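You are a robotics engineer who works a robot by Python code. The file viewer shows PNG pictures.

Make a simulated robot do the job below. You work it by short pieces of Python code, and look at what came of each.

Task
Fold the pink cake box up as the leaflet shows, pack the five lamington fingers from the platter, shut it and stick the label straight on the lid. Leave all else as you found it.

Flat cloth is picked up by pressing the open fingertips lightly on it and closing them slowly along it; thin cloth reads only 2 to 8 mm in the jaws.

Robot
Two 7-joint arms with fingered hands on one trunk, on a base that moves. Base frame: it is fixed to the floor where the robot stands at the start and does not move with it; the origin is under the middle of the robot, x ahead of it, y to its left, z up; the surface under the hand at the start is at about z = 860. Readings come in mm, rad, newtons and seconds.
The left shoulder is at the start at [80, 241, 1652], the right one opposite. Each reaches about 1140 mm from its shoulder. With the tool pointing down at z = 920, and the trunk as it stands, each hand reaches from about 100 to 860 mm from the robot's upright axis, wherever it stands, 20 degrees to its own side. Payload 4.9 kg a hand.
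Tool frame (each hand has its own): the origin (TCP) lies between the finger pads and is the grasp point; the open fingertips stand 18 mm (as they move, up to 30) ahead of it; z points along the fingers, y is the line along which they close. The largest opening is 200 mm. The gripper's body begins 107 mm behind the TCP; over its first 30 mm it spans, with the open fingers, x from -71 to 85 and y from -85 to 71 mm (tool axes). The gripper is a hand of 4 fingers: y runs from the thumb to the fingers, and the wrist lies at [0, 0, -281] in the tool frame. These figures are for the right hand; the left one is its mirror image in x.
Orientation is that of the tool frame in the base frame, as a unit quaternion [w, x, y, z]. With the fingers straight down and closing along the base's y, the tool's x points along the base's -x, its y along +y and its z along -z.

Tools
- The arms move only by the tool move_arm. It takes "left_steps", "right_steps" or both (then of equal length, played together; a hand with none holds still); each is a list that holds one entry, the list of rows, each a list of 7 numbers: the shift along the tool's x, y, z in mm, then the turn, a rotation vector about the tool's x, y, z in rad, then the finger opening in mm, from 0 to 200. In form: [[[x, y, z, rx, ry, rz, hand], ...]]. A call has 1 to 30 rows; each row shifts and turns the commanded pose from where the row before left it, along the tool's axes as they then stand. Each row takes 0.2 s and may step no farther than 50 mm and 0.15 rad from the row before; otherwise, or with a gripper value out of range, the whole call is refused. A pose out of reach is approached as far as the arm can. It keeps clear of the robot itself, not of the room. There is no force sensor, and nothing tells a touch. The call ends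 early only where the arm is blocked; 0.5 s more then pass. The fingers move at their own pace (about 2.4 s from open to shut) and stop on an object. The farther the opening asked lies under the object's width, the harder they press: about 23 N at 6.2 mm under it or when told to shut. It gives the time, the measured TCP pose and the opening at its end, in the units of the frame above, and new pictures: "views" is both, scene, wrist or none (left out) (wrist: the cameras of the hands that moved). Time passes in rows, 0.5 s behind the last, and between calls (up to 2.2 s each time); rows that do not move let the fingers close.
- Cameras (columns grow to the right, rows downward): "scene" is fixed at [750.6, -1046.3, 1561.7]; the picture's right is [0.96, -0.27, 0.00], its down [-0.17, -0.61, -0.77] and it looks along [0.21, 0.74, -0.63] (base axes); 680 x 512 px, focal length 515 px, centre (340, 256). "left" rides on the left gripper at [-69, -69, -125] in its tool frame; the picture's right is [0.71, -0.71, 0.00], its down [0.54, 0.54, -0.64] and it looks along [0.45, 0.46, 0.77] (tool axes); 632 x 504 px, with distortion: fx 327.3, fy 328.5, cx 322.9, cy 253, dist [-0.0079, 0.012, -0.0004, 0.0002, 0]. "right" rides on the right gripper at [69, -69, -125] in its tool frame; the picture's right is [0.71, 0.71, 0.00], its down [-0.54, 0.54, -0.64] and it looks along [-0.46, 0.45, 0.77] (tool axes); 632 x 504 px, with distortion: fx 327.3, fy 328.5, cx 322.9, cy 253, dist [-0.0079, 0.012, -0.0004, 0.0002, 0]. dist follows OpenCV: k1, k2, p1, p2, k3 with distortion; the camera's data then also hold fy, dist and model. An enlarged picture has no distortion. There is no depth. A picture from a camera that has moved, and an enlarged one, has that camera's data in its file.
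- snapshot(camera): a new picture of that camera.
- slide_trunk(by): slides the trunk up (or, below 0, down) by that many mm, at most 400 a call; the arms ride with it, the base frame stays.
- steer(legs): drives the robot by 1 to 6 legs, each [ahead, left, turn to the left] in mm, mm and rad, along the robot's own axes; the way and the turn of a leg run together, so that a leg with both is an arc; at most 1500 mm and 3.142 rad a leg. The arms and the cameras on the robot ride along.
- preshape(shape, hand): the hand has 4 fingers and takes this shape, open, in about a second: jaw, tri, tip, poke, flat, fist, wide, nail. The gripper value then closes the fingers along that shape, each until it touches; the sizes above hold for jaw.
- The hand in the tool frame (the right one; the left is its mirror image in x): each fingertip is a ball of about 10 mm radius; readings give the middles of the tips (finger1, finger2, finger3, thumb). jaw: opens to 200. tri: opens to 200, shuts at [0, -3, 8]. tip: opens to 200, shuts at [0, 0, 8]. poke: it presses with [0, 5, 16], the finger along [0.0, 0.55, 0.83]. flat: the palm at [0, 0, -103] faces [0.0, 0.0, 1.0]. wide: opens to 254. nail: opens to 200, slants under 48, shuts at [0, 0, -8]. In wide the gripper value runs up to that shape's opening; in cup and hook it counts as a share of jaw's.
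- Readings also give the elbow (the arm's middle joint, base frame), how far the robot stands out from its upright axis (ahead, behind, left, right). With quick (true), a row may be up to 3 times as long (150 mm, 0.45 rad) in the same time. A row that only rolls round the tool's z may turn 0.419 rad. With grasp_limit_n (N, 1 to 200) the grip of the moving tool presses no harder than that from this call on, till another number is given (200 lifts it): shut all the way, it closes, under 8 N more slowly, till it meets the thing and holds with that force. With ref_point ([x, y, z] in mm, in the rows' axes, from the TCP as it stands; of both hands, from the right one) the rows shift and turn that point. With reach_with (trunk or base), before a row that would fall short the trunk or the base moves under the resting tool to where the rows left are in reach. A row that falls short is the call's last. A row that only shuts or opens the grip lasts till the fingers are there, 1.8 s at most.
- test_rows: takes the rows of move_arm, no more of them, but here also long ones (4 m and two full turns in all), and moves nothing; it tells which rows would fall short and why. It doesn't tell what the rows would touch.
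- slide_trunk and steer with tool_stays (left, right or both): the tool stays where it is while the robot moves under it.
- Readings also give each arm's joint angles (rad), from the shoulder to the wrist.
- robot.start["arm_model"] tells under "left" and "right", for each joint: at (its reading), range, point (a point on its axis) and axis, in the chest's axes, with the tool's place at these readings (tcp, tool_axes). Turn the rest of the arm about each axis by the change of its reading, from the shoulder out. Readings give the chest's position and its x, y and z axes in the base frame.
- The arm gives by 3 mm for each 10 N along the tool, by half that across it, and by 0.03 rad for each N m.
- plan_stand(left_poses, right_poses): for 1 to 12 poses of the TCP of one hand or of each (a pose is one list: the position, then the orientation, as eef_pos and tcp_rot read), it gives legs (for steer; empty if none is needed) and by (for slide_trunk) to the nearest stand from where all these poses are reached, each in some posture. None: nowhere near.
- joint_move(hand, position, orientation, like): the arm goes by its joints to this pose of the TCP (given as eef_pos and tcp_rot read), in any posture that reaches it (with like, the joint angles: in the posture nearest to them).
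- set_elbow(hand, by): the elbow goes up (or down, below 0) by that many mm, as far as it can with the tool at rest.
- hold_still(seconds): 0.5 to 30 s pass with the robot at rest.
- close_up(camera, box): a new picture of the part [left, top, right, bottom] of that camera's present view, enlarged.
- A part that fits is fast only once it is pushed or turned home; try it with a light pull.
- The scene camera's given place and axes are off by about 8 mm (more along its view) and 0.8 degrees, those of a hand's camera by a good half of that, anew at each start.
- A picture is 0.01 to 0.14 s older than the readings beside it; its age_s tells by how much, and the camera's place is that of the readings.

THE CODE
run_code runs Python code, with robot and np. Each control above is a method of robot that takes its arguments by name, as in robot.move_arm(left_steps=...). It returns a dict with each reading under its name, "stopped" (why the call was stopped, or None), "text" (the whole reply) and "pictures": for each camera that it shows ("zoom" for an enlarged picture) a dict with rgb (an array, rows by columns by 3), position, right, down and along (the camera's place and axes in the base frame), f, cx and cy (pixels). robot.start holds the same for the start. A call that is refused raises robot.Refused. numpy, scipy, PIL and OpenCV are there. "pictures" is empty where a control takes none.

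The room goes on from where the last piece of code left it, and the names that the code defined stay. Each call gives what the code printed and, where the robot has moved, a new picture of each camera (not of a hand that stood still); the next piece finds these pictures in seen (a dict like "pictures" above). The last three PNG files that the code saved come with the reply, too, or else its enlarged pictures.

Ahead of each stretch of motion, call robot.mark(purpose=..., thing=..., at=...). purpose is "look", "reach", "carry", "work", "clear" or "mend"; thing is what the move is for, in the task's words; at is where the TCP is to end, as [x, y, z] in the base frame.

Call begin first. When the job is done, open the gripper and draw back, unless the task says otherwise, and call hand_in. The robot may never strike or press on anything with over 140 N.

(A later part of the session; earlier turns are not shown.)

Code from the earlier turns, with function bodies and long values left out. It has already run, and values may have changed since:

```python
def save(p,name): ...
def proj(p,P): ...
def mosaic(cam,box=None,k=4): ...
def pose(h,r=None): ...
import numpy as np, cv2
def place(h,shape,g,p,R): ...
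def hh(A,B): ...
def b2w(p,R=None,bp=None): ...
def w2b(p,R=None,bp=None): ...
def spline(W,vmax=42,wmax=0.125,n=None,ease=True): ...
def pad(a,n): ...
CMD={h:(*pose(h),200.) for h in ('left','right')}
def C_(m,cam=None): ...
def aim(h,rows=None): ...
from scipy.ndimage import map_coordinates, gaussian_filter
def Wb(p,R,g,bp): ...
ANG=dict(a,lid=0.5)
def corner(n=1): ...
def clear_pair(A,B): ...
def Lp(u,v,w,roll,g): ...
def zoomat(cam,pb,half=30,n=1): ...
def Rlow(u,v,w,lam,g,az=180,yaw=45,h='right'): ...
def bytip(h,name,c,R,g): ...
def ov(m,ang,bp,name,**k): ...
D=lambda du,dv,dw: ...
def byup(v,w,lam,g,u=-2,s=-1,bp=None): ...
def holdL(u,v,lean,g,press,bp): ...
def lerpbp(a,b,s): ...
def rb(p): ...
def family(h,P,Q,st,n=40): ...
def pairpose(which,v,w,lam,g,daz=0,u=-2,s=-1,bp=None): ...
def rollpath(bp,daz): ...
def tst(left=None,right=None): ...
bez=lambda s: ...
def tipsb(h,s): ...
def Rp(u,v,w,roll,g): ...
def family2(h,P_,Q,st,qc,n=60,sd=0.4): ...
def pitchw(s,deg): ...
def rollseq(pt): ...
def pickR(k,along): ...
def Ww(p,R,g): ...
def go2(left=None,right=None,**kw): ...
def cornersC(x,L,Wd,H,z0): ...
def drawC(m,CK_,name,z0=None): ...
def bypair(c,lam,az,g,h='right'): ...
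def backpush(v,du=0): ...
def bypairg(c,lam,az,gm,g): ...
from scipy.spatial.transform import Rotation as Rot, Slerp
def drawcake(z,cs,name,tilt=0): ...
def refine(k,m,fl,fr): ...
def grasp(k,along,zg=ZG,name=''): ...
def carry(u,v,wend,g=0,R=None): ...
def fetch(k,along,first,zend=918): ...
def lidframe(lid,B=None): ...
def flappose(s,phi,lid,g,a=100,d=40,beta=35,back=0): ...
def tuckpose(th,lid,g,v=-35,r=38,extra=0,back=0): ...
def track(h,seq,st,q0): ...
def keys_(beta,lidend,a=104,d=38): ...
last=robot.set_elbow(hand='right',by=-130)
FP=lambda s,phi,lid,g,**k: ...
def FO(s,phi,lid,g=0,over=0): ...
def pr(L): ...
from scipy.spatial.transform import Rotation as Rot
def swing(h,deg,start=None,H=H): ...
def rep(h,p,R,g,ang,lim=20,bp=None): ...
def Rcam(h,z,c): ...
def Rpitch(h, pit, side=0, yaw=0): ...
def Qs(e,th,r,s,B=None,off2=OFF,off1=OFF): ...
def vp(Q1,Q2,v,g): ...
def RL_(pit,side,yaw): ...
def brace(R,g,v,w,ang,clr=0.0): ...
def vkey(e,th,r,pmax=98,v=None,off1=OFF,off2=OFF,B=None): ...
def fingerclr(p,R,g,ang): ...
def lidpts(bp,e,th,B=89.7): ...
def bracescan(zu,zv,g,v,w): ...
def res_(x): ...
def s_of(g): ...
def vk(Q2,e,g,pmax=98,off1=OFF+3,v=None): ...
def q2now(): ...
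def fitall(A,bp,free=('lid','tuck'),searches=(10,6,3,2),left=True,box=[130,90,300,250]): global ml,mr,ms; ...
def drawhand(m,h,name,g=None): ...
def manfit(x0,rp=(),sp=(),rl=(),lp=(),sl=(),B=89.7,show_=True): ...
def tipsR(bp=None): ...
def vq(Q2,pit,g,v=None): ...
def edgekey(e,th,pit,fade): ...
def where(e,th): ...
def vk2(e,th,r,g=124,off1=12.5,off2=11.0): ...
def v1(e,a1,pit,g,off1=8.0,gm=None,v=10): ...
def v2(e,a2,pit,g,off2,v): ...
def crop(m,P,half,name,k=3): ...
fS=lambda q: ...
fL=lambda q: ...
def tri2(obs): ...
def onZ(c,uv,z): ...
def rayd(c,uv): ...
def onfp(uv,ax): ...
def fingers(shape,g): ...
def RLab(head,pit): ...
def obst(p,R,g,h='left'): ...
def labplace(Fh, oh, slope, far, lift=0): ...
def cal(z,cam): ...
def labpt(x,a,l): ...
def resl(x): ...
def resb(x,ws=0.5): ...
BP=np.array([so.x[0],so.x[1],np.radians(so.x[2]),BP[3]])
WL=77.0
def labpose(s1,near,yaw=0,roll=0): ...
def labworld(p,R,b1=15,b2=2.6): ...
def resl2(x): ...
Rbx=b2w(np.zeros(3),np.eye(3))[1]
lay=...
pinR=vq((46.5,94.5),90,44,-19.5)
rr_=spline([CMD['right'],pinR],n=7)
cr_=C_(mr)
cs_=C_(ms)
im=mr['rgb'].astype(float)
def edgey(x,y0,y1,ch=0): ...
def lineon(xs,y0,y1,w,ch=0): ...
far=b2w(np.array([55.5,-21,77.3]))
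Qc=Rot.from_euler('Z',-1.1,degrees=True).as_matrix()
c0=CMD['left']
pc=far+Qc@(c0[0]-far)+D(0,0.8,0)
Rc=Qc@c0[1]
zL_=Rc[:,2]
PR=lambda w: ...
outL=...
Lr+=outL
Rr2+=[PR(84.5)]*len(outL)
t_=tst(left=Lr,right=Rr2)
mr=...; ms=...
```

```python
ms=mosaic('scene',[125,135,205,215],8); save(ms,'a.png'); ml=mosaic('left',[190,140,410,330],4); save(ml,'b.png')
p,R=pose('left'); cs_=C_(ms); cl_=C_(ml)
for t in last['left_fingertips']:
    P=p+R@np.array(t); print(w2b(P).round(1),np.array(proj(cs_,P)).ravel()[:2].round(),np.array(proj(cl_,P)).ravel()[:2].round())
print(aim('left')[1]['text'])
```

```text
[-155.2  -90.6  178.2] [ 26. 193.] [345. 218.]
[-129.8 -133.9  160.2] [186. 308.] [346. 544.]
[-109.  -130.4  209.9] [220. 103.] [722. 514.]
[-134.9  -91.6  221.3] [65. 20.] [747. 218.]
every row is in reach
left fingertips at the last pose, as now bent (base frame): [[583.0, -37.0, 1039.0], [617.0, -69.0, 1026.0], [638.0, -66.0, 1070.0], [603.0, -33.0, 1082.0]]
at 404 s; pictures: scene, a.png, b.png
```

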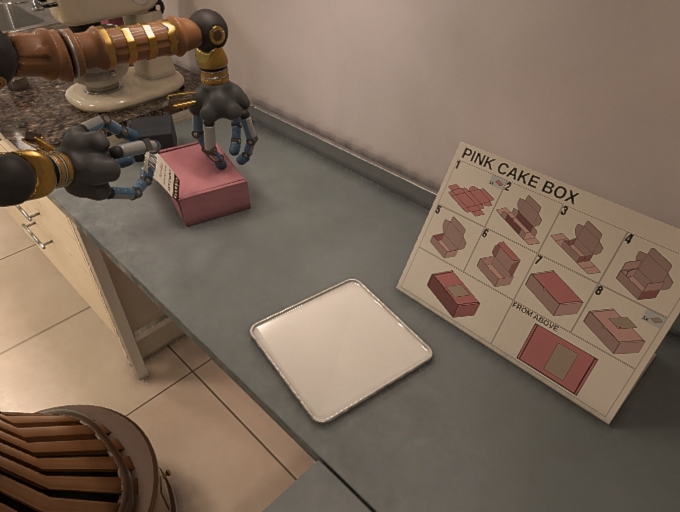

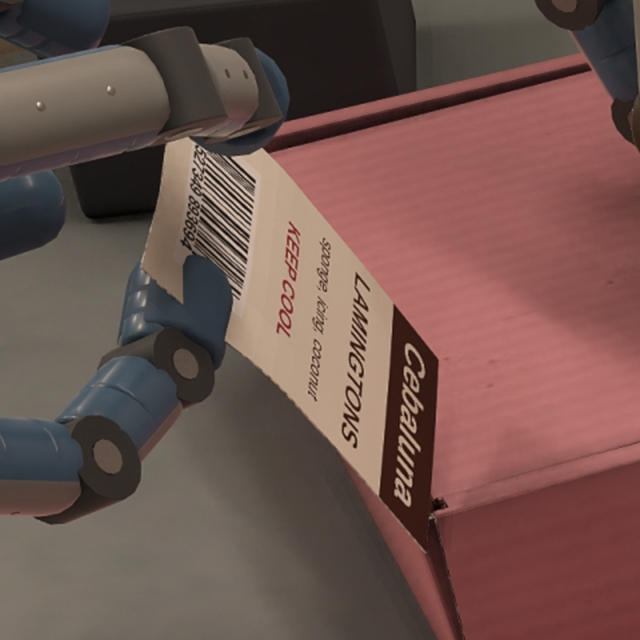

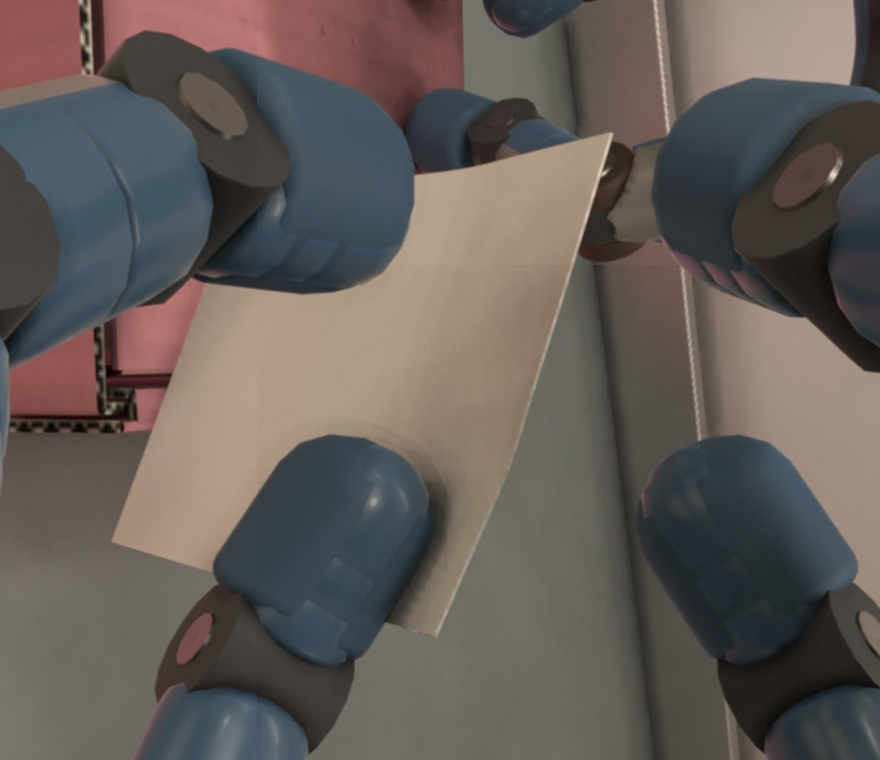

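```python
NR,e1=tri2([(cs_,(141,267)),(cl_,(437,637))]); FR,e2=tri2([(cs_,(426,551)),(cl_,(113,541))]); print(w2b(NR).round(1),e1,w2b(FR).round(1),e2,np.linalg.norm(NR-FR))
def ondist(c,q,P0,dist):
    o,d=rayd(c,q); b_=d@(P0-o); disc=b_*b_-((P0-o)@(P0-o)-dist**2); return [o+d*(b_+s*np.sqrt(max(disc,0))) for s in(-1,1)]
NLs=ondist(cl_,(612,133),NR,75.5); FLs=ondist(cs_,(439,360),FR,76)
for P in NLs: print('NL',w2b(P).round(1),np.array(proj(cs_,P)).ravel()[:2].round())
for P in FLs: print('FL',w2b(P).round(1),np.array(proj(cl_,P)).ravel()[:2].round())
NL=NLs[0]; a_=(FR-NR)/np.linalg.norm(FR-NR); l_=NL-NR; l_-=a_*(l_@a_); l_/=np.linalg.norm(l_); n_=np.cross(a_,l_); print(a_,l_,n_)
for t in last['left_fingertips']:
    q=p+R@np.array(t)-NR; print(round(q@a_,1),round(q@l_,1),round(q@n_,1))
```

```text
[-138.5 -144.2  179.7] [np.float64(0.0), np.float64(0.0)] [ -88.5 -142.3   78.1] [np.float64(0.1), np.float64(0.1)] 113.24189009774558
NL [-168.5  -86.2  217.5] [-76.  57.]
NL [-110.2  -75.9  194.7] [177.  68.]
FL [ -78.3 -169.2  148.4] [452. 692.]
FL [-62.4 -72.2  91.5] [236. 194.]
[ 0.43  0.12 -0.9 ] [-0.39  0.92 -0.06] [0.82 0.38 0.44]
-5.2 55.6 -6.2
21.5 10.0 1.0
-13.9 7.0 41.7
-34.8 48.7 30.4
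at 404 s; pictures: none, as the robot has not moved
```

```python
NL=NLs[1]; FL=FLs[1]
a_=(FR-NR)+(FL-NL); a_/=np.linalg.norm(a_); l_=(NL-NR)+(FL-FR); l_-=a_*(l_@a_); l_/=np.linalg.norm(l_); n_=np.cross(a_,l_)
p,R=pose('left'); Fw=np.c_[a_,l_,n_]; Fh2=R.T@Fw; farc=R.T@((FR+FL)/2-p); f2h=np.array(last['left_fingertips'][1])
print('label axes (box)',(Rbx.T@Fw).round(2).T.tolist(),'f2 from far-edge middle',(Fh2.T@(f2h-farc)).round(1))
print('elbows',w2b(np.array(last['left_elbow'])).round(),w2b(np.array(last['right_elbow'])).round())
F2=Fh2.T@(f2h-farc)
def Lf2(s0,c,g=50,yaw=0,roll=0):
    Fb=Rot.from_euler('ZYX',[yaw,s0,roll],degrees=True).as_matrix(); Rb=Fb@Fh2.T
    return Wb(np.array(c,float)-Rb@f2h,Rb,g,BP)
def Lland(s0,far,g=50):
    Fb=Rot.from_euler('ZYX',[0,s0,0],degrees=True).as_matrix(); return Lf2(s0,np.array(far,float)+Fb@F2,g)
for s0 in [45,55,65,75,85]:
    x=Lf2(s0,[-28,-19.5+F2[1],WL+30]); r_=rep('left',x[0],x[1],56,ANG,60); z=w2b(x[0],x[1])[1][:,2]
    print(s0,'z',z.round(2),min(r_.values()),'tips',[w2b(x[0]+x[1]@np.array(t)).round().tolist() for t in last['left_fingertips']])
    RW=vq((95,150),92,44,-19.5)
    print('   ',tst(left=[CMD['left'],Lland(55,[58,-19.5,WL+10]),x,x],right=[RW,RW,RW,vq((40,88),100,44,-19.5)]))
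```

```text
label axes (box) [[0.43, 0.02, -0.9], [0.36, 0.91, 0.19], [0.83, -0.41, 0.39]] f2 from far-edge middle [-92.1 -29.   -5.2]
elbows [-689.  -41.  283.] [-328. -139.  431.]
45 z [ 0.63  0.73 -0.27] (2.3, 'f1_2') tips [[-69.0, -14.0, 103.0], [-28.0, -48.0, 107.0], [-29.0, -28.0, 157.0], [-66.0, 0.0, 148.0]]
    every row is in reach
55 z [ 0.57  0.73 -0.38] (12.9, 'f2_2') tips [[-69.0, -14.0, 110.0], [-28.0, -48.0, 107.0], [-20.0, -28.0, 156.0], [-58.0, 0.0, 154.0]]
    every row is in reach
65 z [ 0.5   0.73 -0.47] (13.0, 'f2_2') tips [[-68.0, -14.0, 117.0], [-28.0, -48.0, 107.0], [-11.0, -28.0, 154.0], [-50.0, 0.0, 159.0]]
    every row is in reach
75 z [ 0.41  0.73 -0.55] (13.3, 'f2_2') tips [[-65.0, -14.0, 124.0], [-28.0, -48.0, 107.0], [-3.0, -28.0, 151.0], [-40.0, 0.0, 162.0]]
    every row is in reach
85 z [ 0.3   0.73 -0.61] (13.8, 'f2_2') tips [[-62.0, -14.0, 130.0], [-28.0, -48.0, 107.0], [4.0, -28.0, 146.0], [-31.0, 0.0, 163.0]]
    every row is in reach
at 404 s; pictures: scene
```

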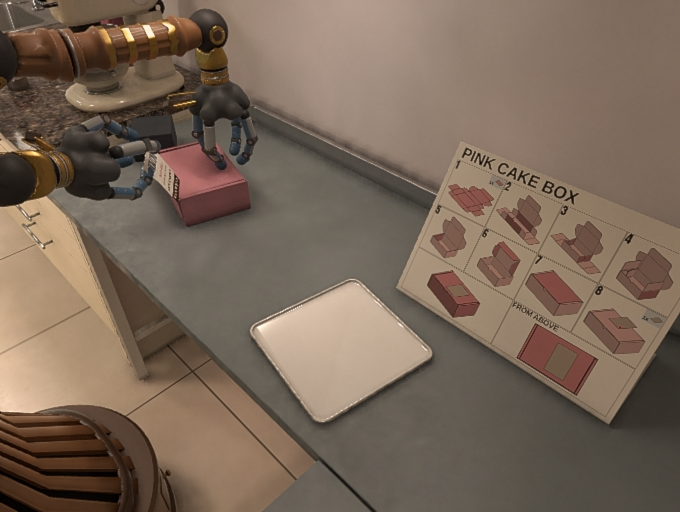

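```python
def lab2(p,R):
    F=R@Fh2; o=p+R@farc
    return np.array([o-F[:,0]*a+F[:,1]*l for a in np.linspace(0,114,12) for l in np.linspace(-38,38,7)])
c0=CMD['left']; hv=Lland(55,[58,-19.5,WL+11]); Rm=Slerp([0,1],Rot.from_matrix([c0[1],hv[1]]))
wl=[c0,(c0[0]+D(6,6,20),Rm(0.15).as_matrix(),50),((c0[0]+hv[0])/2+D(-5,5,14),Rm(0.7).as_matrix(),50),hv]
seqL=spline(wl,26,0.08); n=len(seqL)
RW=vq((92,150),92,44,-19.5); r0=CMD['right']
seqR=pad(spline([r0,(r0[0]+D(4,0,25),r0[1],44),RW],n=7),n)
for a_,b_ in zip(seqL,seqR):
    SR=place('right','jaw',44,*b_[:2]); Pl=lab2(*a_[:2])
    print(w2b(a_[0]).round(),'low',round(Pl[:,2].min()-BP[3]-WL),'toR',round((np.linalg.norm(Pl[:,None]-SR[0][None,:,:3],axis=2)-SR[0][None,:,3]).min()),hh(place('left','jaw',52,*a_[:2]),SR)[0])
t_=tst(left=seqL,right=seqR); print(t_)
if t_.startswith('every'):
    robot.mark(purpose='mend',thing='label',at=[float(x) for x in hv[0]])
    go2(left=seqL,right=seqR)
    mr=mosaic('right',None,2); save(mr,'c.png'); ms=mosaic('scene',[150,115,260,205],7); save(ms,'a.png'); ml=mosaic('left',[130,100,410,330],4); save(ml,'b.png')
```

```text
[-135. -112.  209.] low 14 toR 74 90.5
[-128. -105.  216.] low 23 toR 70 83.9
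[-116.  -94.  214.] low 24 toR 67 74.7
[-101.  -80.  210.] low 23 toR 68 65.2
[-85. -67. 207.] low 23 toR 71 56.8
[-68. -55. 202.] low 20 toR 74 50.4
[-48. -43. 197.] low 17 toR 66 42.6
[-31. -33. 192.] low 13 toR 53 33.8
[-21. -28. 189.] low 11 toR 47 30.9
every row is in reach
TEXT ["left joints allow a turn about the tool's z of: [2.443, -3.84]", "right joints allow a turn about the tool's z of: [3.665, -2.618]"]
left box [-22.  -27.  187.9] err [-1.5  0.2 -1.1] rot [0.22 0.12 0.06] g 49.2 q [0.079, 0.124, -0.995, 1.644, -1.087, -1.606, -0.904]
   tips [[-33.5, -0.2, 8.0], [-0.2, 34.9, 9.6], [35.2, -0.8, 8.5], [0.3, -33.7, 8.0]]
right box [114.7 -20.7 156.8] err [ 0.1 -1.2 -0.4] rot [-0.15 -0.34 -0.05] g 45.1 q [-0.862, 0.939, 1.187, 1.096, -0.843, -1.597, -0.609]
   tips [[32.2, 0.4, 7.9], [0.1, 30.5, 7.9], [-31.4, 0.3, 7.6], [-0.6, -31.7, 8.5]]
t 406.1 stopped None base [169.9, -290.6, 0.523] chest [177.7, -285.0, 1582.1]
at 406 s; pictures: scene, right, left, c.png, a.png, b.png
```

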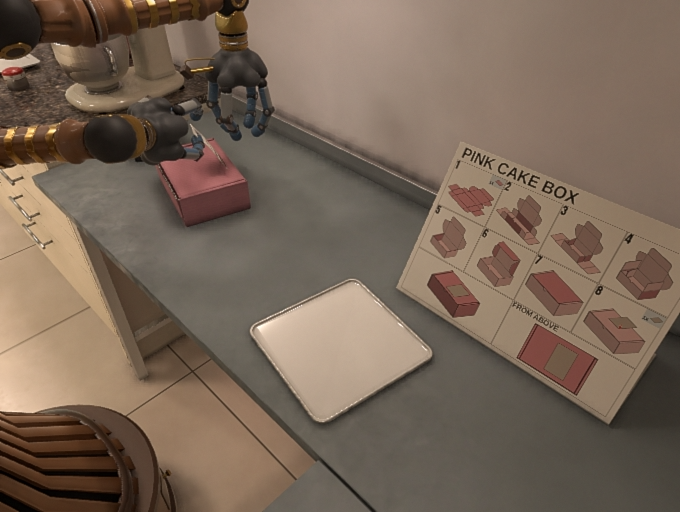

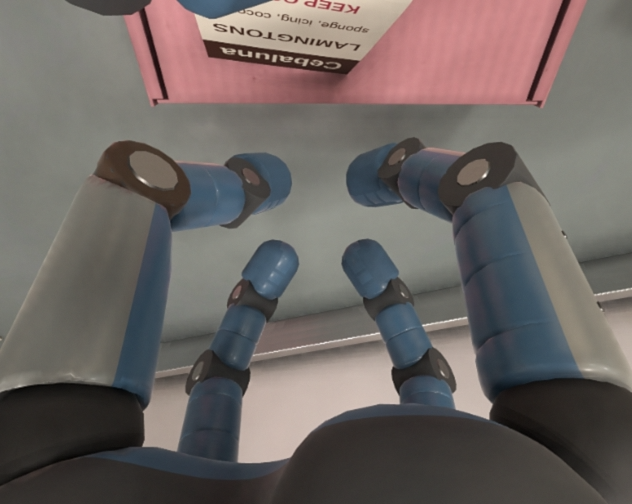

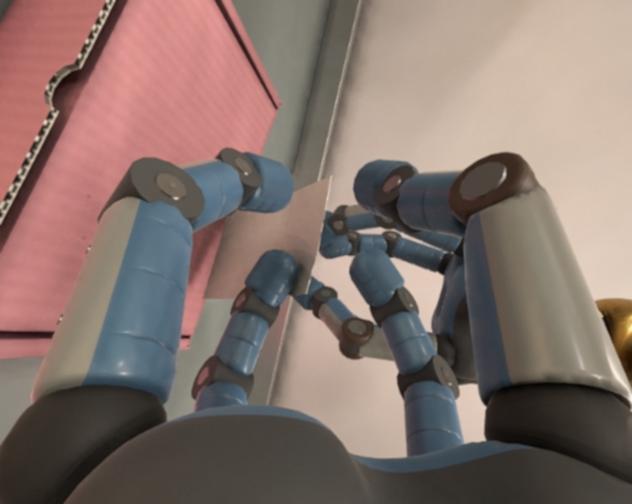

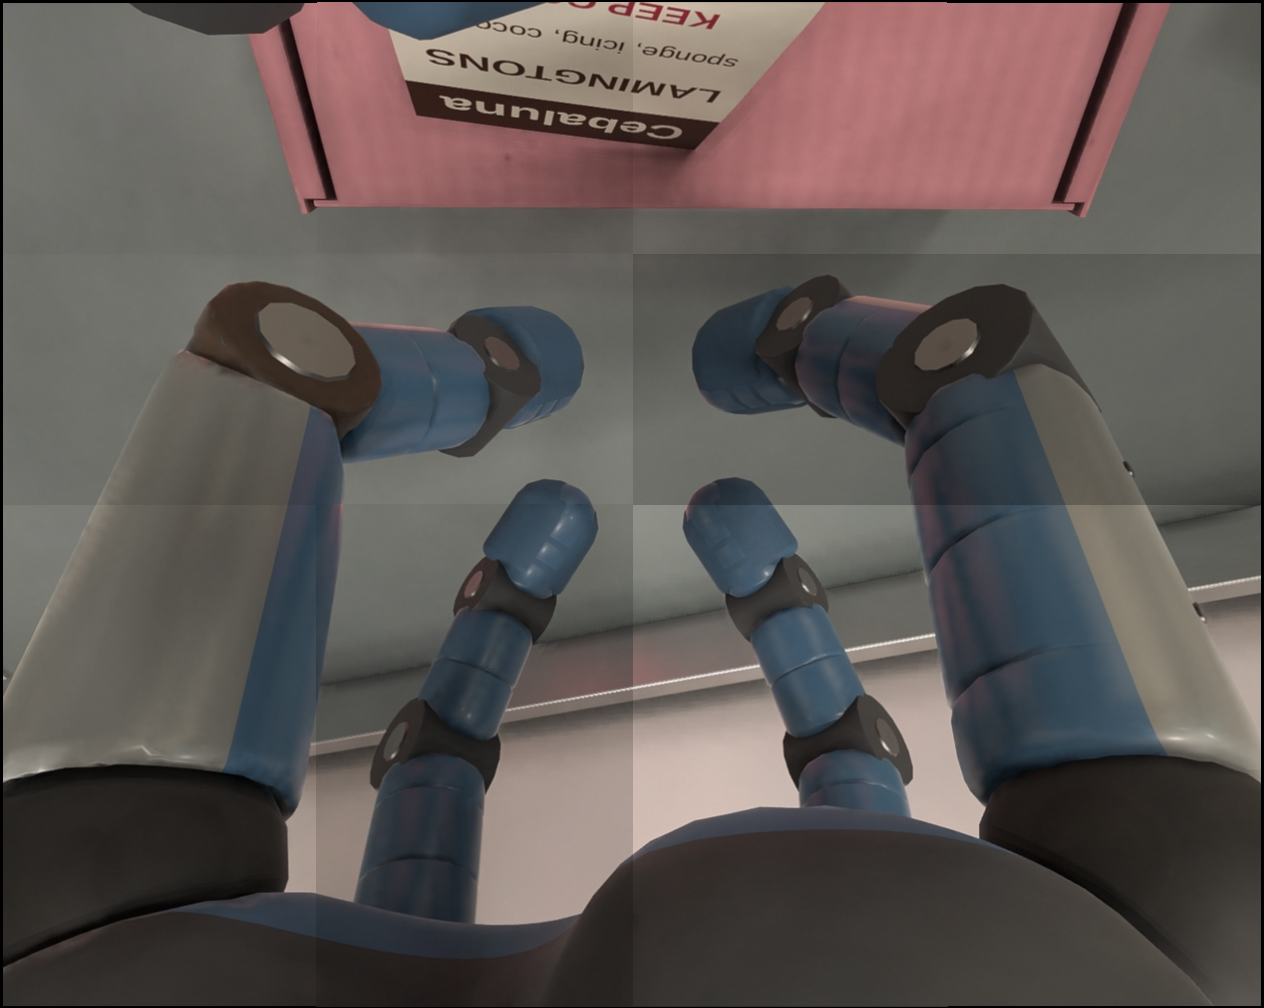

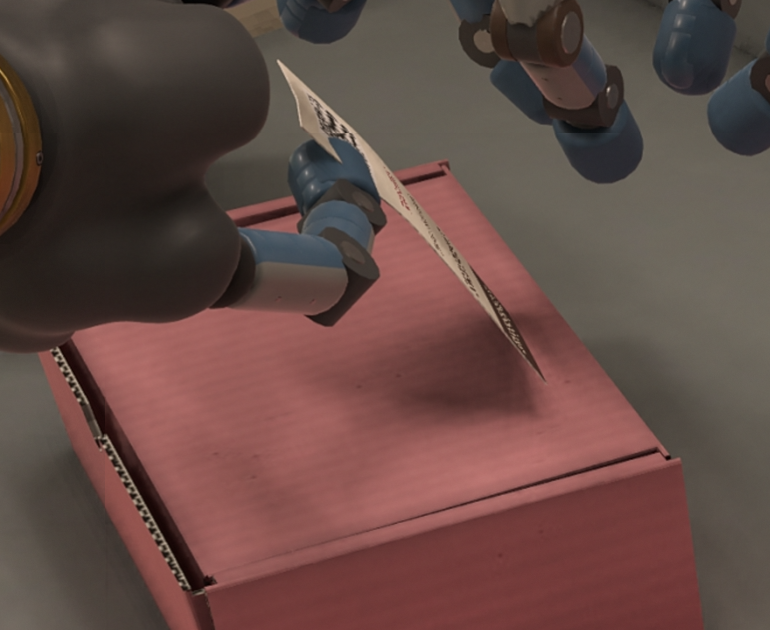

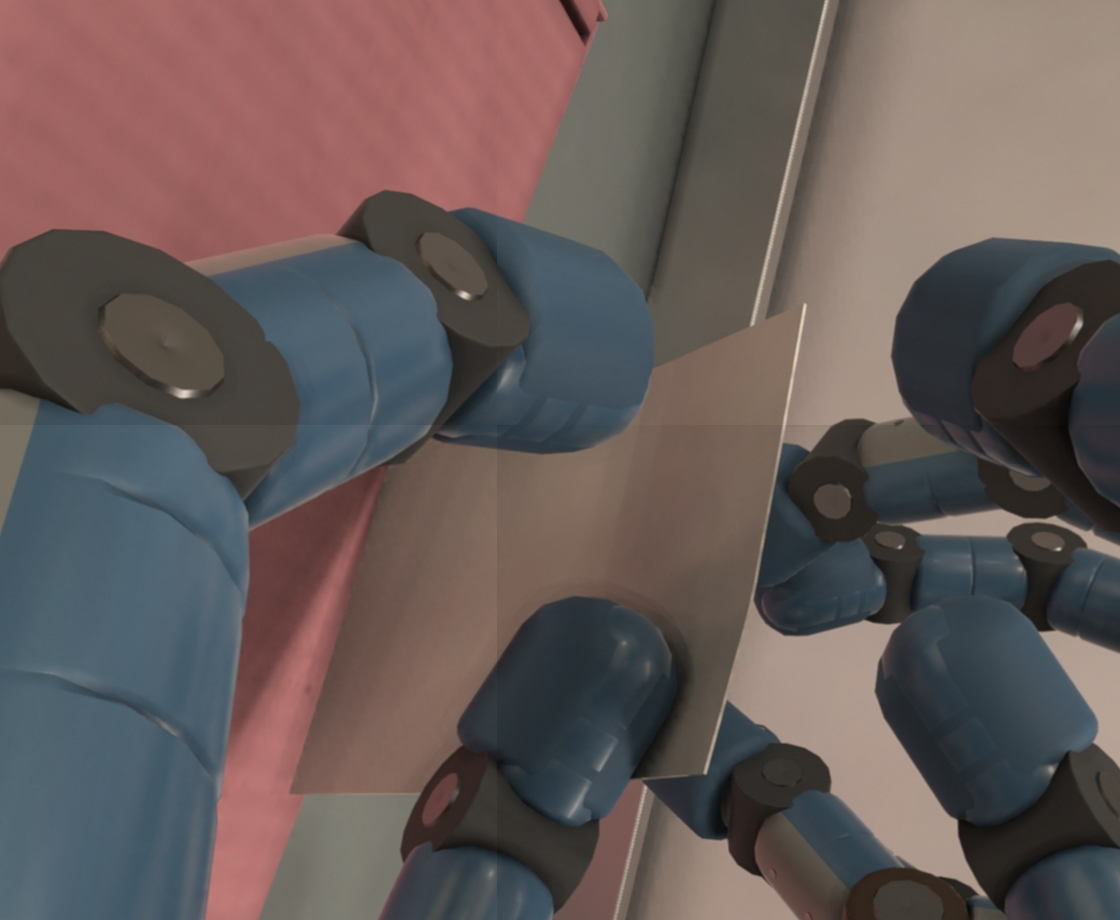

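```python
cs_=C_(ms); cr_=C_(mr); cl_=C_(ml)
P1=onZ(cr_,(303,212),BP[3]+76.8); P2=onZ(cr_,(1086,215),BP[3]+76.8); print('back corners',w2b(P1).round(1),w2b(P2).round(1))
FR,e=tri2([(cs_,(546,381)),(cr_,(417,115)),(cl_,(291,793))]); print('FR',w2b(FR).round(1),e)
NR,e=tri2([(cs_,(301,127)),(cl_,(706,773))]); print('NR',w2b(NR).round(1),e)
NL,e=tri2([(cs_,(278,60)),(cl_,(805,305))]); print('NL',w2b(NL).round(1),e)
for P in ondist(cr_,(695,150),FR,76): print('FL',w2b(P).round(1),np.linalg.norm(P-NL).round(1),np.array(proj(cs_,P)).ravel()[:2].round(),np.array(proj(cl_,P)).ravel()[:2].round())
p,R=pose('left'); f2w=p+R@np.array(last['left_fingertips'][1]); print('f2',w2b(f2w).round(1),np.linalg.norm(NR-FR),np.linalg.norm(NR-NL))
```

```text
back corners [  74.1 -121.3   76.8] [ 75.5 116.1  76.8]
FR [ 47.1 -77.5  89.4] [np.float64(0.0), np.float64(0.1), np.float64(0.1)]
NR [ -9.6 -53.2 183.6] [np.float64(0.4), np.float64(0.4)]
NL [  2.8  19.8 172.1] [np.float64(0.2), np.float64(0.2)]
FL [ 50.6  -6.4 116. ] 78.2 [472. 214.] [545. 485.]
FL [57.9 -3.6 75.6] 113.5 [508. 312.] [394. 442.]
f2 [ -2.5 -42.5 161.7] 112.56113299605941 74.86834921067585
at 406 s; pictures: none, as the robot has not moved
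```

```python
BP[:2]+=D(-2.2,-2.6,0)[:2]; BP[2]-=np.radians(0.3); Rbx=b2w(np.zeros(3),np.eye(3))[1]
FL=ondist(cr_,(695,150),FR,76)[1]
a_=(FR-NR)+(FL-NL); a_/=np.linalg.norm(a_); l_=(NL-NR)+(FL-FR); l_-=a_*(l_@a_); l_/=np.linalg.norm(l_); n_=np.cross(a_,l_)
tr=np.cross([0,0,1.],n_); tr/=np.linalg.norm(tr); pe=np.cross(tr,[0,0,1.])
yawflat=np.degrees(np.arctan2(pe[1],pe[0])+np.arcsin(a_@tr)-BP[2]); print('flat yaw',yawflat, 'f2',w2b(f2w))
f2h=np.array([0,35.,8.5]); c0=CMD['left']
def Lat(c,dyaw):
    Rn=Rot.from_euler('Z',dyaw,degrees=True).as_matrix()@c0[1]; return (b2w(np.array(c,float))-Rn@f2h,Rn,50)
dy=-yawflat
path=[([2,-38,WL+89],dy*.3),([6,-35,WL+90],dy*.7),([7.5,-33.5,WL+86],dy),([0,-36,WL+78],dy),([-9,-39,WL+67],dy),([-17.5,-42,WL+55],dy),([-24.5,-45,WL+42],dy),([-29.5,-47,WL+31],dy),([-31.5,-48,WL+24],dy),([-32,-48,WL+22],dy)]
seqL=[Lat(*x) for x in path]
print([min(rep('left',*x,ANG,80).values()) for x in seqL[-3:]], w2b(*seqL[-1][:2])[1][:,2].round(2))
SR=place('right','jaw',44,*pose('right')); print([hh(place('left','jaw',50,*x[:2]),SR)[0] for x in seqL])
print(tst(left=seqL+[seqL[-1]],right=[CMD['right']]*len(seqL)+[vq((15,88),90,36,-19.5)]))
```

```text
flat yaw -13.397974038791691 f2 [ -0.06 -39.9  161.73]
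[(12.7, 'f2_2'), (5.7, 'f2_2'), (3.7, 'f2_2')] [ 0.38  0.84 -0.38]
[25.1, 21.5, 23.4, 31.6, 41.5, 48.8, 54.5, 60.1, 63.2, 63.9]
every row is in reach
at 406 s; pictures: scene
```

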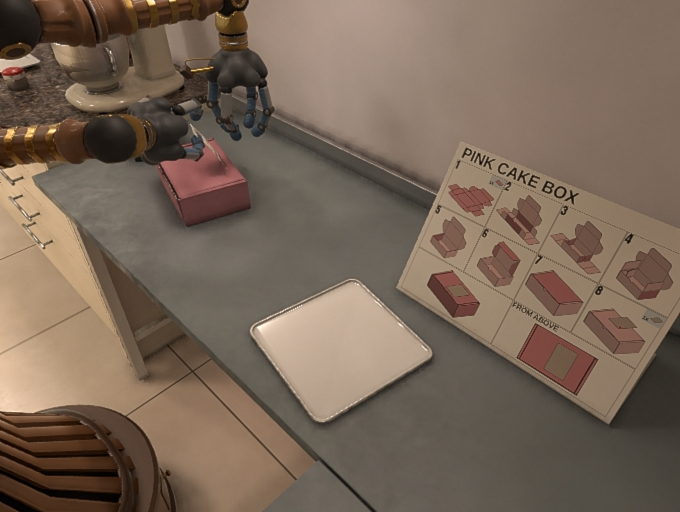

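```python
RW=vq((58,128),92,44,-19.5); seqR=[CMD['right']]*4+spline([CMD['right'],RW],n=6)
print([hh(place('left','jaw',50,*x[:2]),place('right','jaw',44,*y[:2]))[0] for x,y in zip(seqL,seqR)])
t_=tst(left=seqL,right=seqR); print(t_)
if t_.startswith('every'):
    robot.mark(purpose='mend',thing='label',at=[float(x) for x in seqL[-1][0]])
    go2(left=seqL,right=seqR)
    mr=mosaic('right',None,2); save(mr,'c.png'); ms=mosaic('scene',[150,115,260,205],7); save(ms,'a.png'); ml=mosaic('left',[130,100,410,330],4); save(ml,'b.png')
```

```text
[26.2, 22.6, 24.4, 32.7, 38.7, 39.2, 37.6, 33.8, 28.9, 25.9]
every row is in reach
TEXT ["left joints allow a turn about the tool's z of: [2.443, -3.491]", "right joints allow a turn about the tool's z of: [3.665, -2.618]"]
left box [-55.5 -37.5 123.6] err [-0.7 -1.3 -1. ] rot [ 0.23 -0.08 -0.07] g 49.2 q [-0.131, 0.243, -0.948, 1.375, -0.956, -1.864, -0.583]
   tips [[-34.6, -0.1, 7.9], [-0.2, 34.9, 9.6], [35.2, -0.8, 8.5], [0.3, -33.7, 8.0]]
right box [ 80.6 -20.9 135.2] err [ 0.  -1.4  0. ] rot [-0.02 -0.26 -0.23] g 45.1 q [-0.956, 0.873, 1.218, 1.197, -0.799, -1.607, -0.599]
   tips [[32.2, 0.4, 7.9], [0.1, 30.5, 7.9], [-31.4, 0.3, 7.6], [-0.6, -31.7, 8.5]]
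t 408.7 stopped None base [169.9, -290.6, 0.523] chest [178.2, -286.1, 1581.9]
at 409 s; pictures: scene, right, left, c.png, a.png, b.png
```

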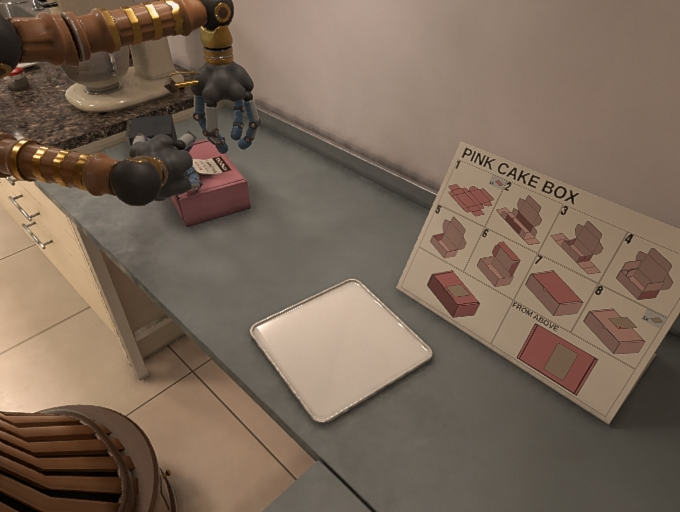

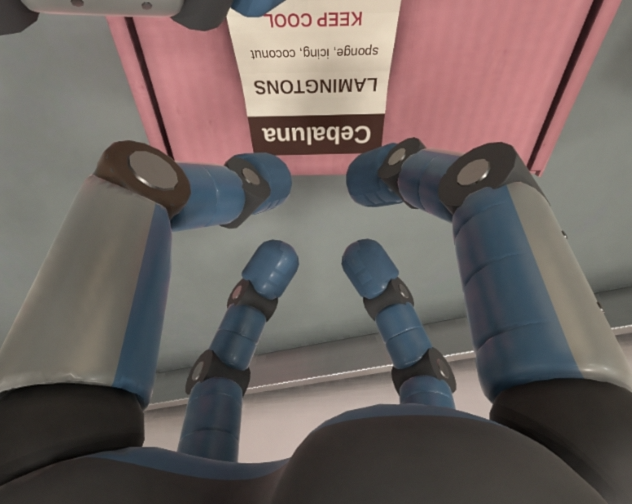

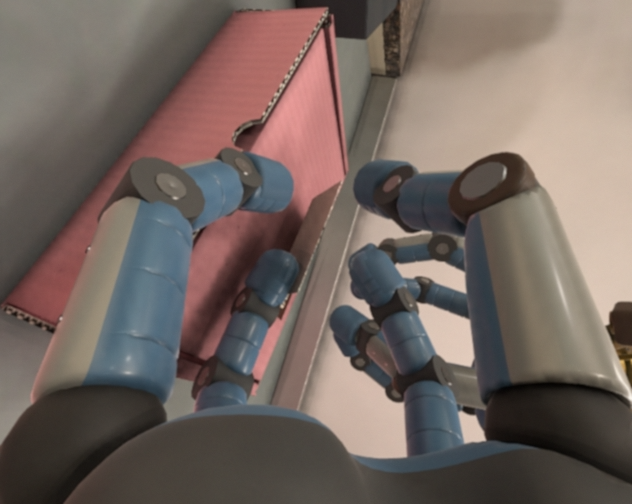

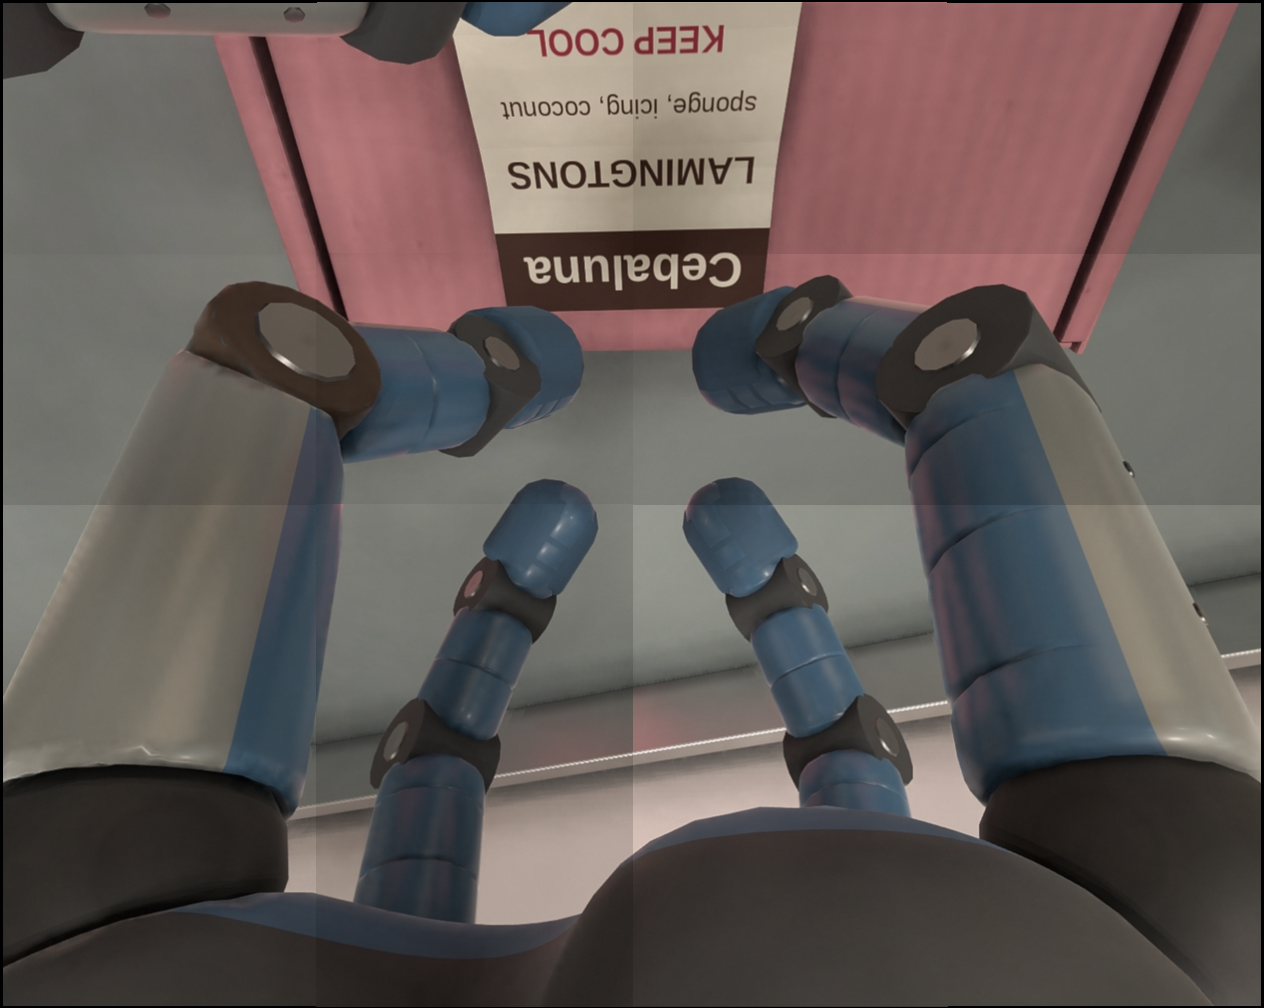

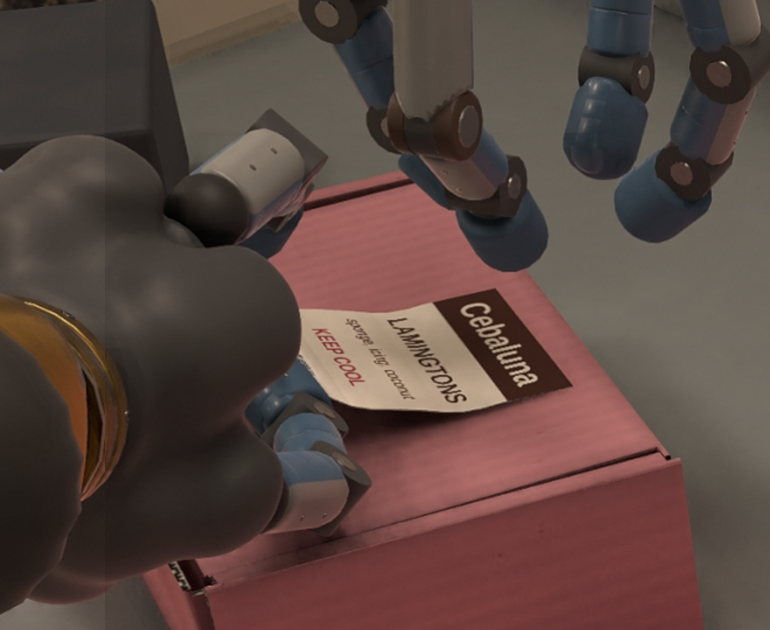

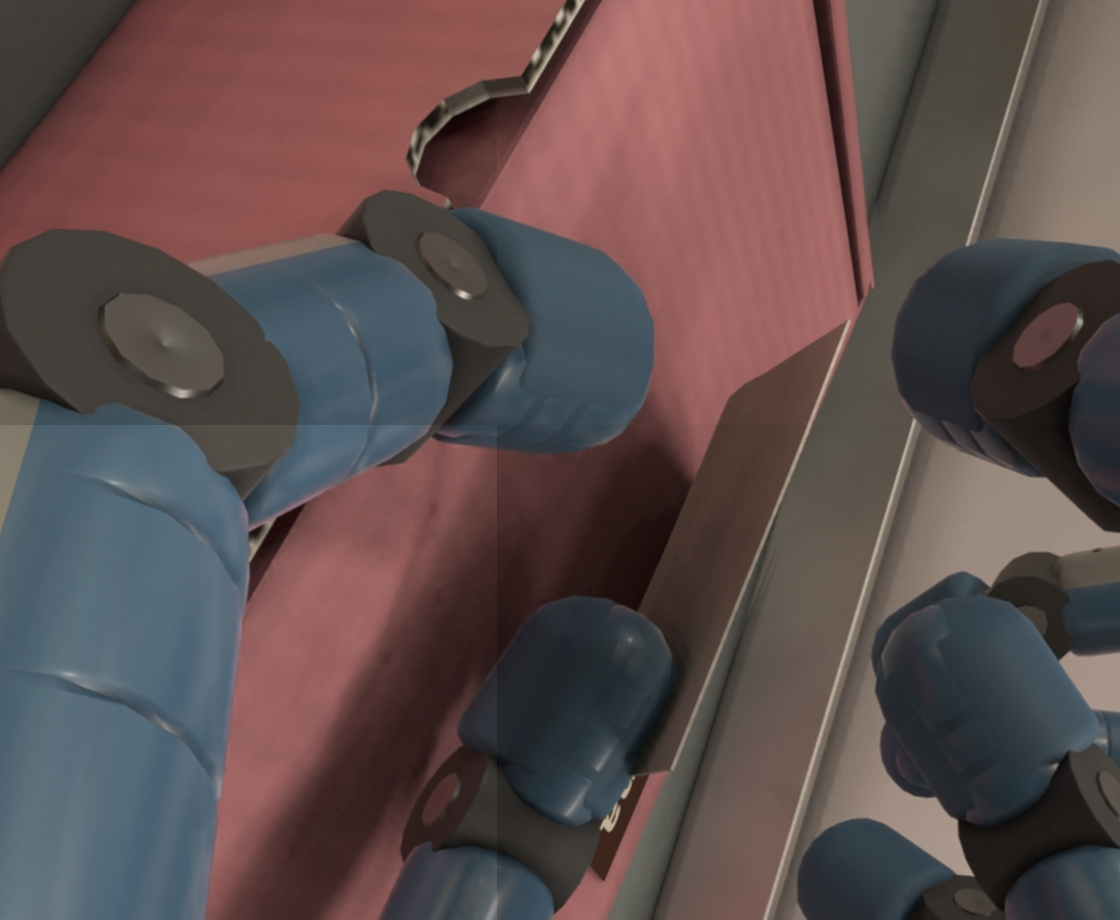

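```python
cr_=C_(mr); im=mr['rgb'].astype(float)
def edgex(y,x0,x1,ch=1):
    row=gaussian_filter(im[y-2:y+3,x0:x1,ch].mean(0),0.8); g=np.abs(np.gradient(row)); i=int(g[2:-2].argmax())+2; w=g[i-2:i+3]; return x0+(np.arange(i-2,i+3)*w).sum()/w.sum()
print('far edge',lineon(range(560,700,10),302,318,77.3))
print('border',lineon(range(505,765,15),222,240,77.3))
print('lid back',lineon(range(590,690,10),344,358,76.5),w2b(onZ(cr_,(1082,353),BP[3]+76.8)).round(1))
for n,q in [('borderR',(495,234)),('borderL',(771,228)),('gapR',(259,40)),('gapR2',(338,310)),('gapL',(1192,3)),('gapL2',(1063,336))]: print(n,w2b(onZ(cr_,q,BP[3]+77)).round(1))
cs_=C_(ms); print([w2b(onZ(cs_,q,BP[3]+77.3)).round(1) for q in [(572,386),(497,289),(681,460)]])
```

```text
far edge (np.float64(0.89), np.float64(62.9), np.float64(0.04))
border (np.float64(0.78), np.float64(40.5), np.float64(0.03))
lid back (np.float64(0.48), np.float64(76.2), np.float64(0.08)) [ 78.3 118.9  76.8]
borderR [ 41.2 -58.6  77. ]
borderL [40.2 17.6 77. ]
gapR [  -2.9 -107.2   77. ]
gapR2 [  62.6 -108.5   77. ]
gapL [ -8.3 108.3  77. ]
gapL2 [ 72.5 110.6  77. ]
[array([ 61.7, -61.5,  77.3]), array([61.3, 13.2, 77.3]), array([  76.6, -122.8,   77.3])]
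at 409 s; pictures: none, as the robot has not moved
```

```python
c0=CMD['left']; l6=(c0[0]+D(-6,1,0),c0[1],50)
def RP4(uc,w,g=32,v=-19.5,pit=90):
    return Wb([uc,v,w+8],Rpitch('right',pit),g,BP)
seqL=spline([c0,l6],n=3); seqR=spline([CMD['right'],RP4(40,112),RP4(33,94)],n=5)+[RP4(33,89),RP4(33,85),RP4(33,82.5)]+[RP4(33,82)]*4
seqL=pad(seqL,len(seqR))
print([hh(place('left','jaw',50,*x[:2]),place('right','jaw',y[2],*y[:2])) for x,y in zip(seqL,seqR)][:9])
t_=tst(left=seqL,right=seqR); print(t_)
```

```text
[(18.3, 'f3_1', 'f4_1'), (5.7, 'f3_1', 'f4_1'), (-5.5, 'f3_1', 'f4_0'), (-11.1, 'f3_1', 'f4_0'), (-11.1, 'f3_1', 'f4_0'), (-12.0, 'f3_1', 'f4_0'), (-11.8, 'f3_1', 'f4_0'), (-11.1, 'f3_1', 'f4_0'), (-11.0, 'f3_1', 'f4_0')]
every row is in reach
at 409 s; pictures: scene
```

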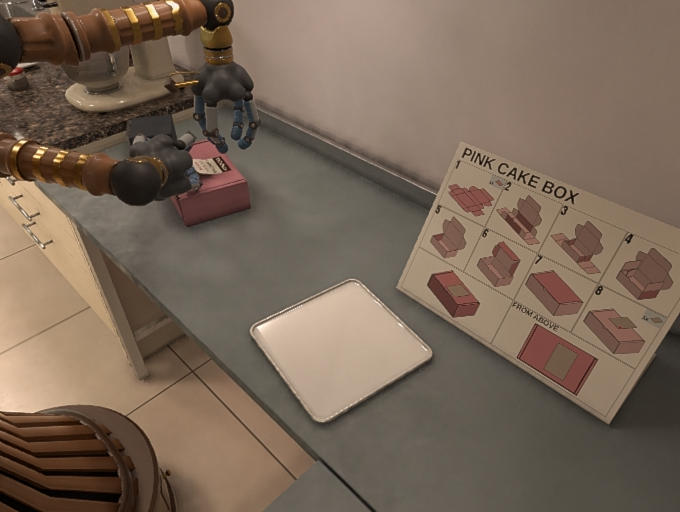

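```python
SLn=place('left','jaw',50,*l6[:2]); best=[]
for g in [10,20,32,44]:
  for yw in range(-45,46,9):
    for uc in [30,34,38,42]:
      for vc in [-20,-14,-8,-2]:
        R=Rpitch('right',90,0,yw); p=np.array([uc,vc,95.]); S,N=place('right','jaw',g,p,R); T=np.array([s[:3] for s,n in zip(S,N) if n.startswith('tip')])
        if T[:,0].max()>56 or T[:,1].max()>15: continue
        d=hh(SLn,place('right','jaw',g,*b2w(p,R,BP)))
        best.append((d[0],g,yw,uc,vc,round(T[:,0].min()),d[1],d[2]))
best.sort(reverse=True)
for g in [10,20,32,44]: print([b for b in best if b[1]==g][:3])
```

```text
[(16.8, 10, 27, 38, -2, 24, 'f3_1', 'f4_0'), (16.5, 10, 27, 38, -8, 24, 'f3_0', 'cam'), (13.9, 10, 18, 42, -20, 29, 'f3_1', 'f4_0')]
[(12.7, 20, 27, 34, -8, 15, 'f3_1', 'f4_0'), (11.1, 20, 27, 34, -14, 15, 'tip3', 'f1_0'), (9.6, 20, 18, 38, -20, 20, 'f3_1', 'f4_0')]
[(9.0, 32, 27, 30, -14, 5, 'f3_1', 'f4_0'), (4.9, 32, 27, 30, -20, 5, 'tip3', 'f1_0'), (1.7, 32, 18, 30, -20, 7, 'f3_1', 'f4_0')]
[(-7.8, 44, 9, 30, -20, 4, 'f3_1', 'f4_0'), (-9.1, 44, 9, 30, -14, 4, 'f3_1', 'f4_0'), (-15.2, 44, 0, 30, -14, 7, 'f3_1', 'f4_0')]
at 409 s; pictures: none, as the robot has not moved
```

```python
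def RP4(uc,w,g=20,v=-11,yw=27,pit=90):
    return Wb([uc,v,w+8],Rpitch('right',pit,0,yw),g,BP)
seqR=spline([CMD['right'],RP4(52,112,24,-12,22),RP4(35,94)],n=6)+[RP4(34,89),RP4(34,85),RP4(34,82.5)]+[RP4(34,82)]*4
seqL=pad(spline([c0,l6],n=3),len(seqR))
print([hh(place('left','jaw',50,*x[:2]),place('right','jaw',y[2],*y[:2]))[0] for x,y in zip(seqL,seqR)][:10])
t_=tst(left=seqL,right=seqR); print(t_)
if t_.startswith('every'):
    robot.mark(purpose='work',thing='label',at=[float(x) for x in seqR[-1][0]])
    go2(left=seqL,right=seqR)
    mr=mosaic('right',None,2); save(mr,'c.png'); ms=mosaic('scene',[150,115,260,205],7); save(ms,'a.png'); ml=mosaic('left',[130,100,410,330],4); save(ml,'b.png')
    print(tipsR().round(1))
```

```text
[30.2, 33.7, 33.6, 28.1, 21.1, 14.2, 12.8, 12.9, 13.2, 13.3]
every row is in reach
TEXT ["left joints allow a turn about the tool's z of: [2.443, -3.665]", "right joints allow a turn about the tool's z of: [4.189, -2.269]"]
left box [-62.  -36.5 124.3] err [-1.2 -1.4 -0.3] rot [ 0.29 -0.12 -0.22] g 49.2 q [-0.119, 0.227, -0.949, 1.391, -0.97, -1.859, -0.592]
   tips [[-34.6, -0.1, 7.9], [-0.5, 35.9, 9.1], [35.2, -0.8, 8.5], [0.3, -33.7, 8.0]]
right box [ 34.1 -10.8  93.3] err [0.  0.2 3.3] rot [ 0.11 -0.23 -0.13] g 20.2 q [-1.066, 0.738, 1.183, 1.267, -0.674, -1.588, -0.983]
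   tips [[18.8, 0.5, 7.0], [0.2, 19.5, 7.7], [-19.5, -0.6, 8.1], [0.3, -19.4, 7.5]]
t 412.2 stopped None base [169.9, -290.6, 0.523] chest [175.2, -285.7, 1582.9]
[[ 16.4  -4.4  86.3]
 [ 40.    7.8  85.7]
 [ 52.5 -17.4  85.3]
 [ 27.8 -29.1  85.8]]
at 412 s; pictures: scene, right, left, c.png, a.png, b.png
```

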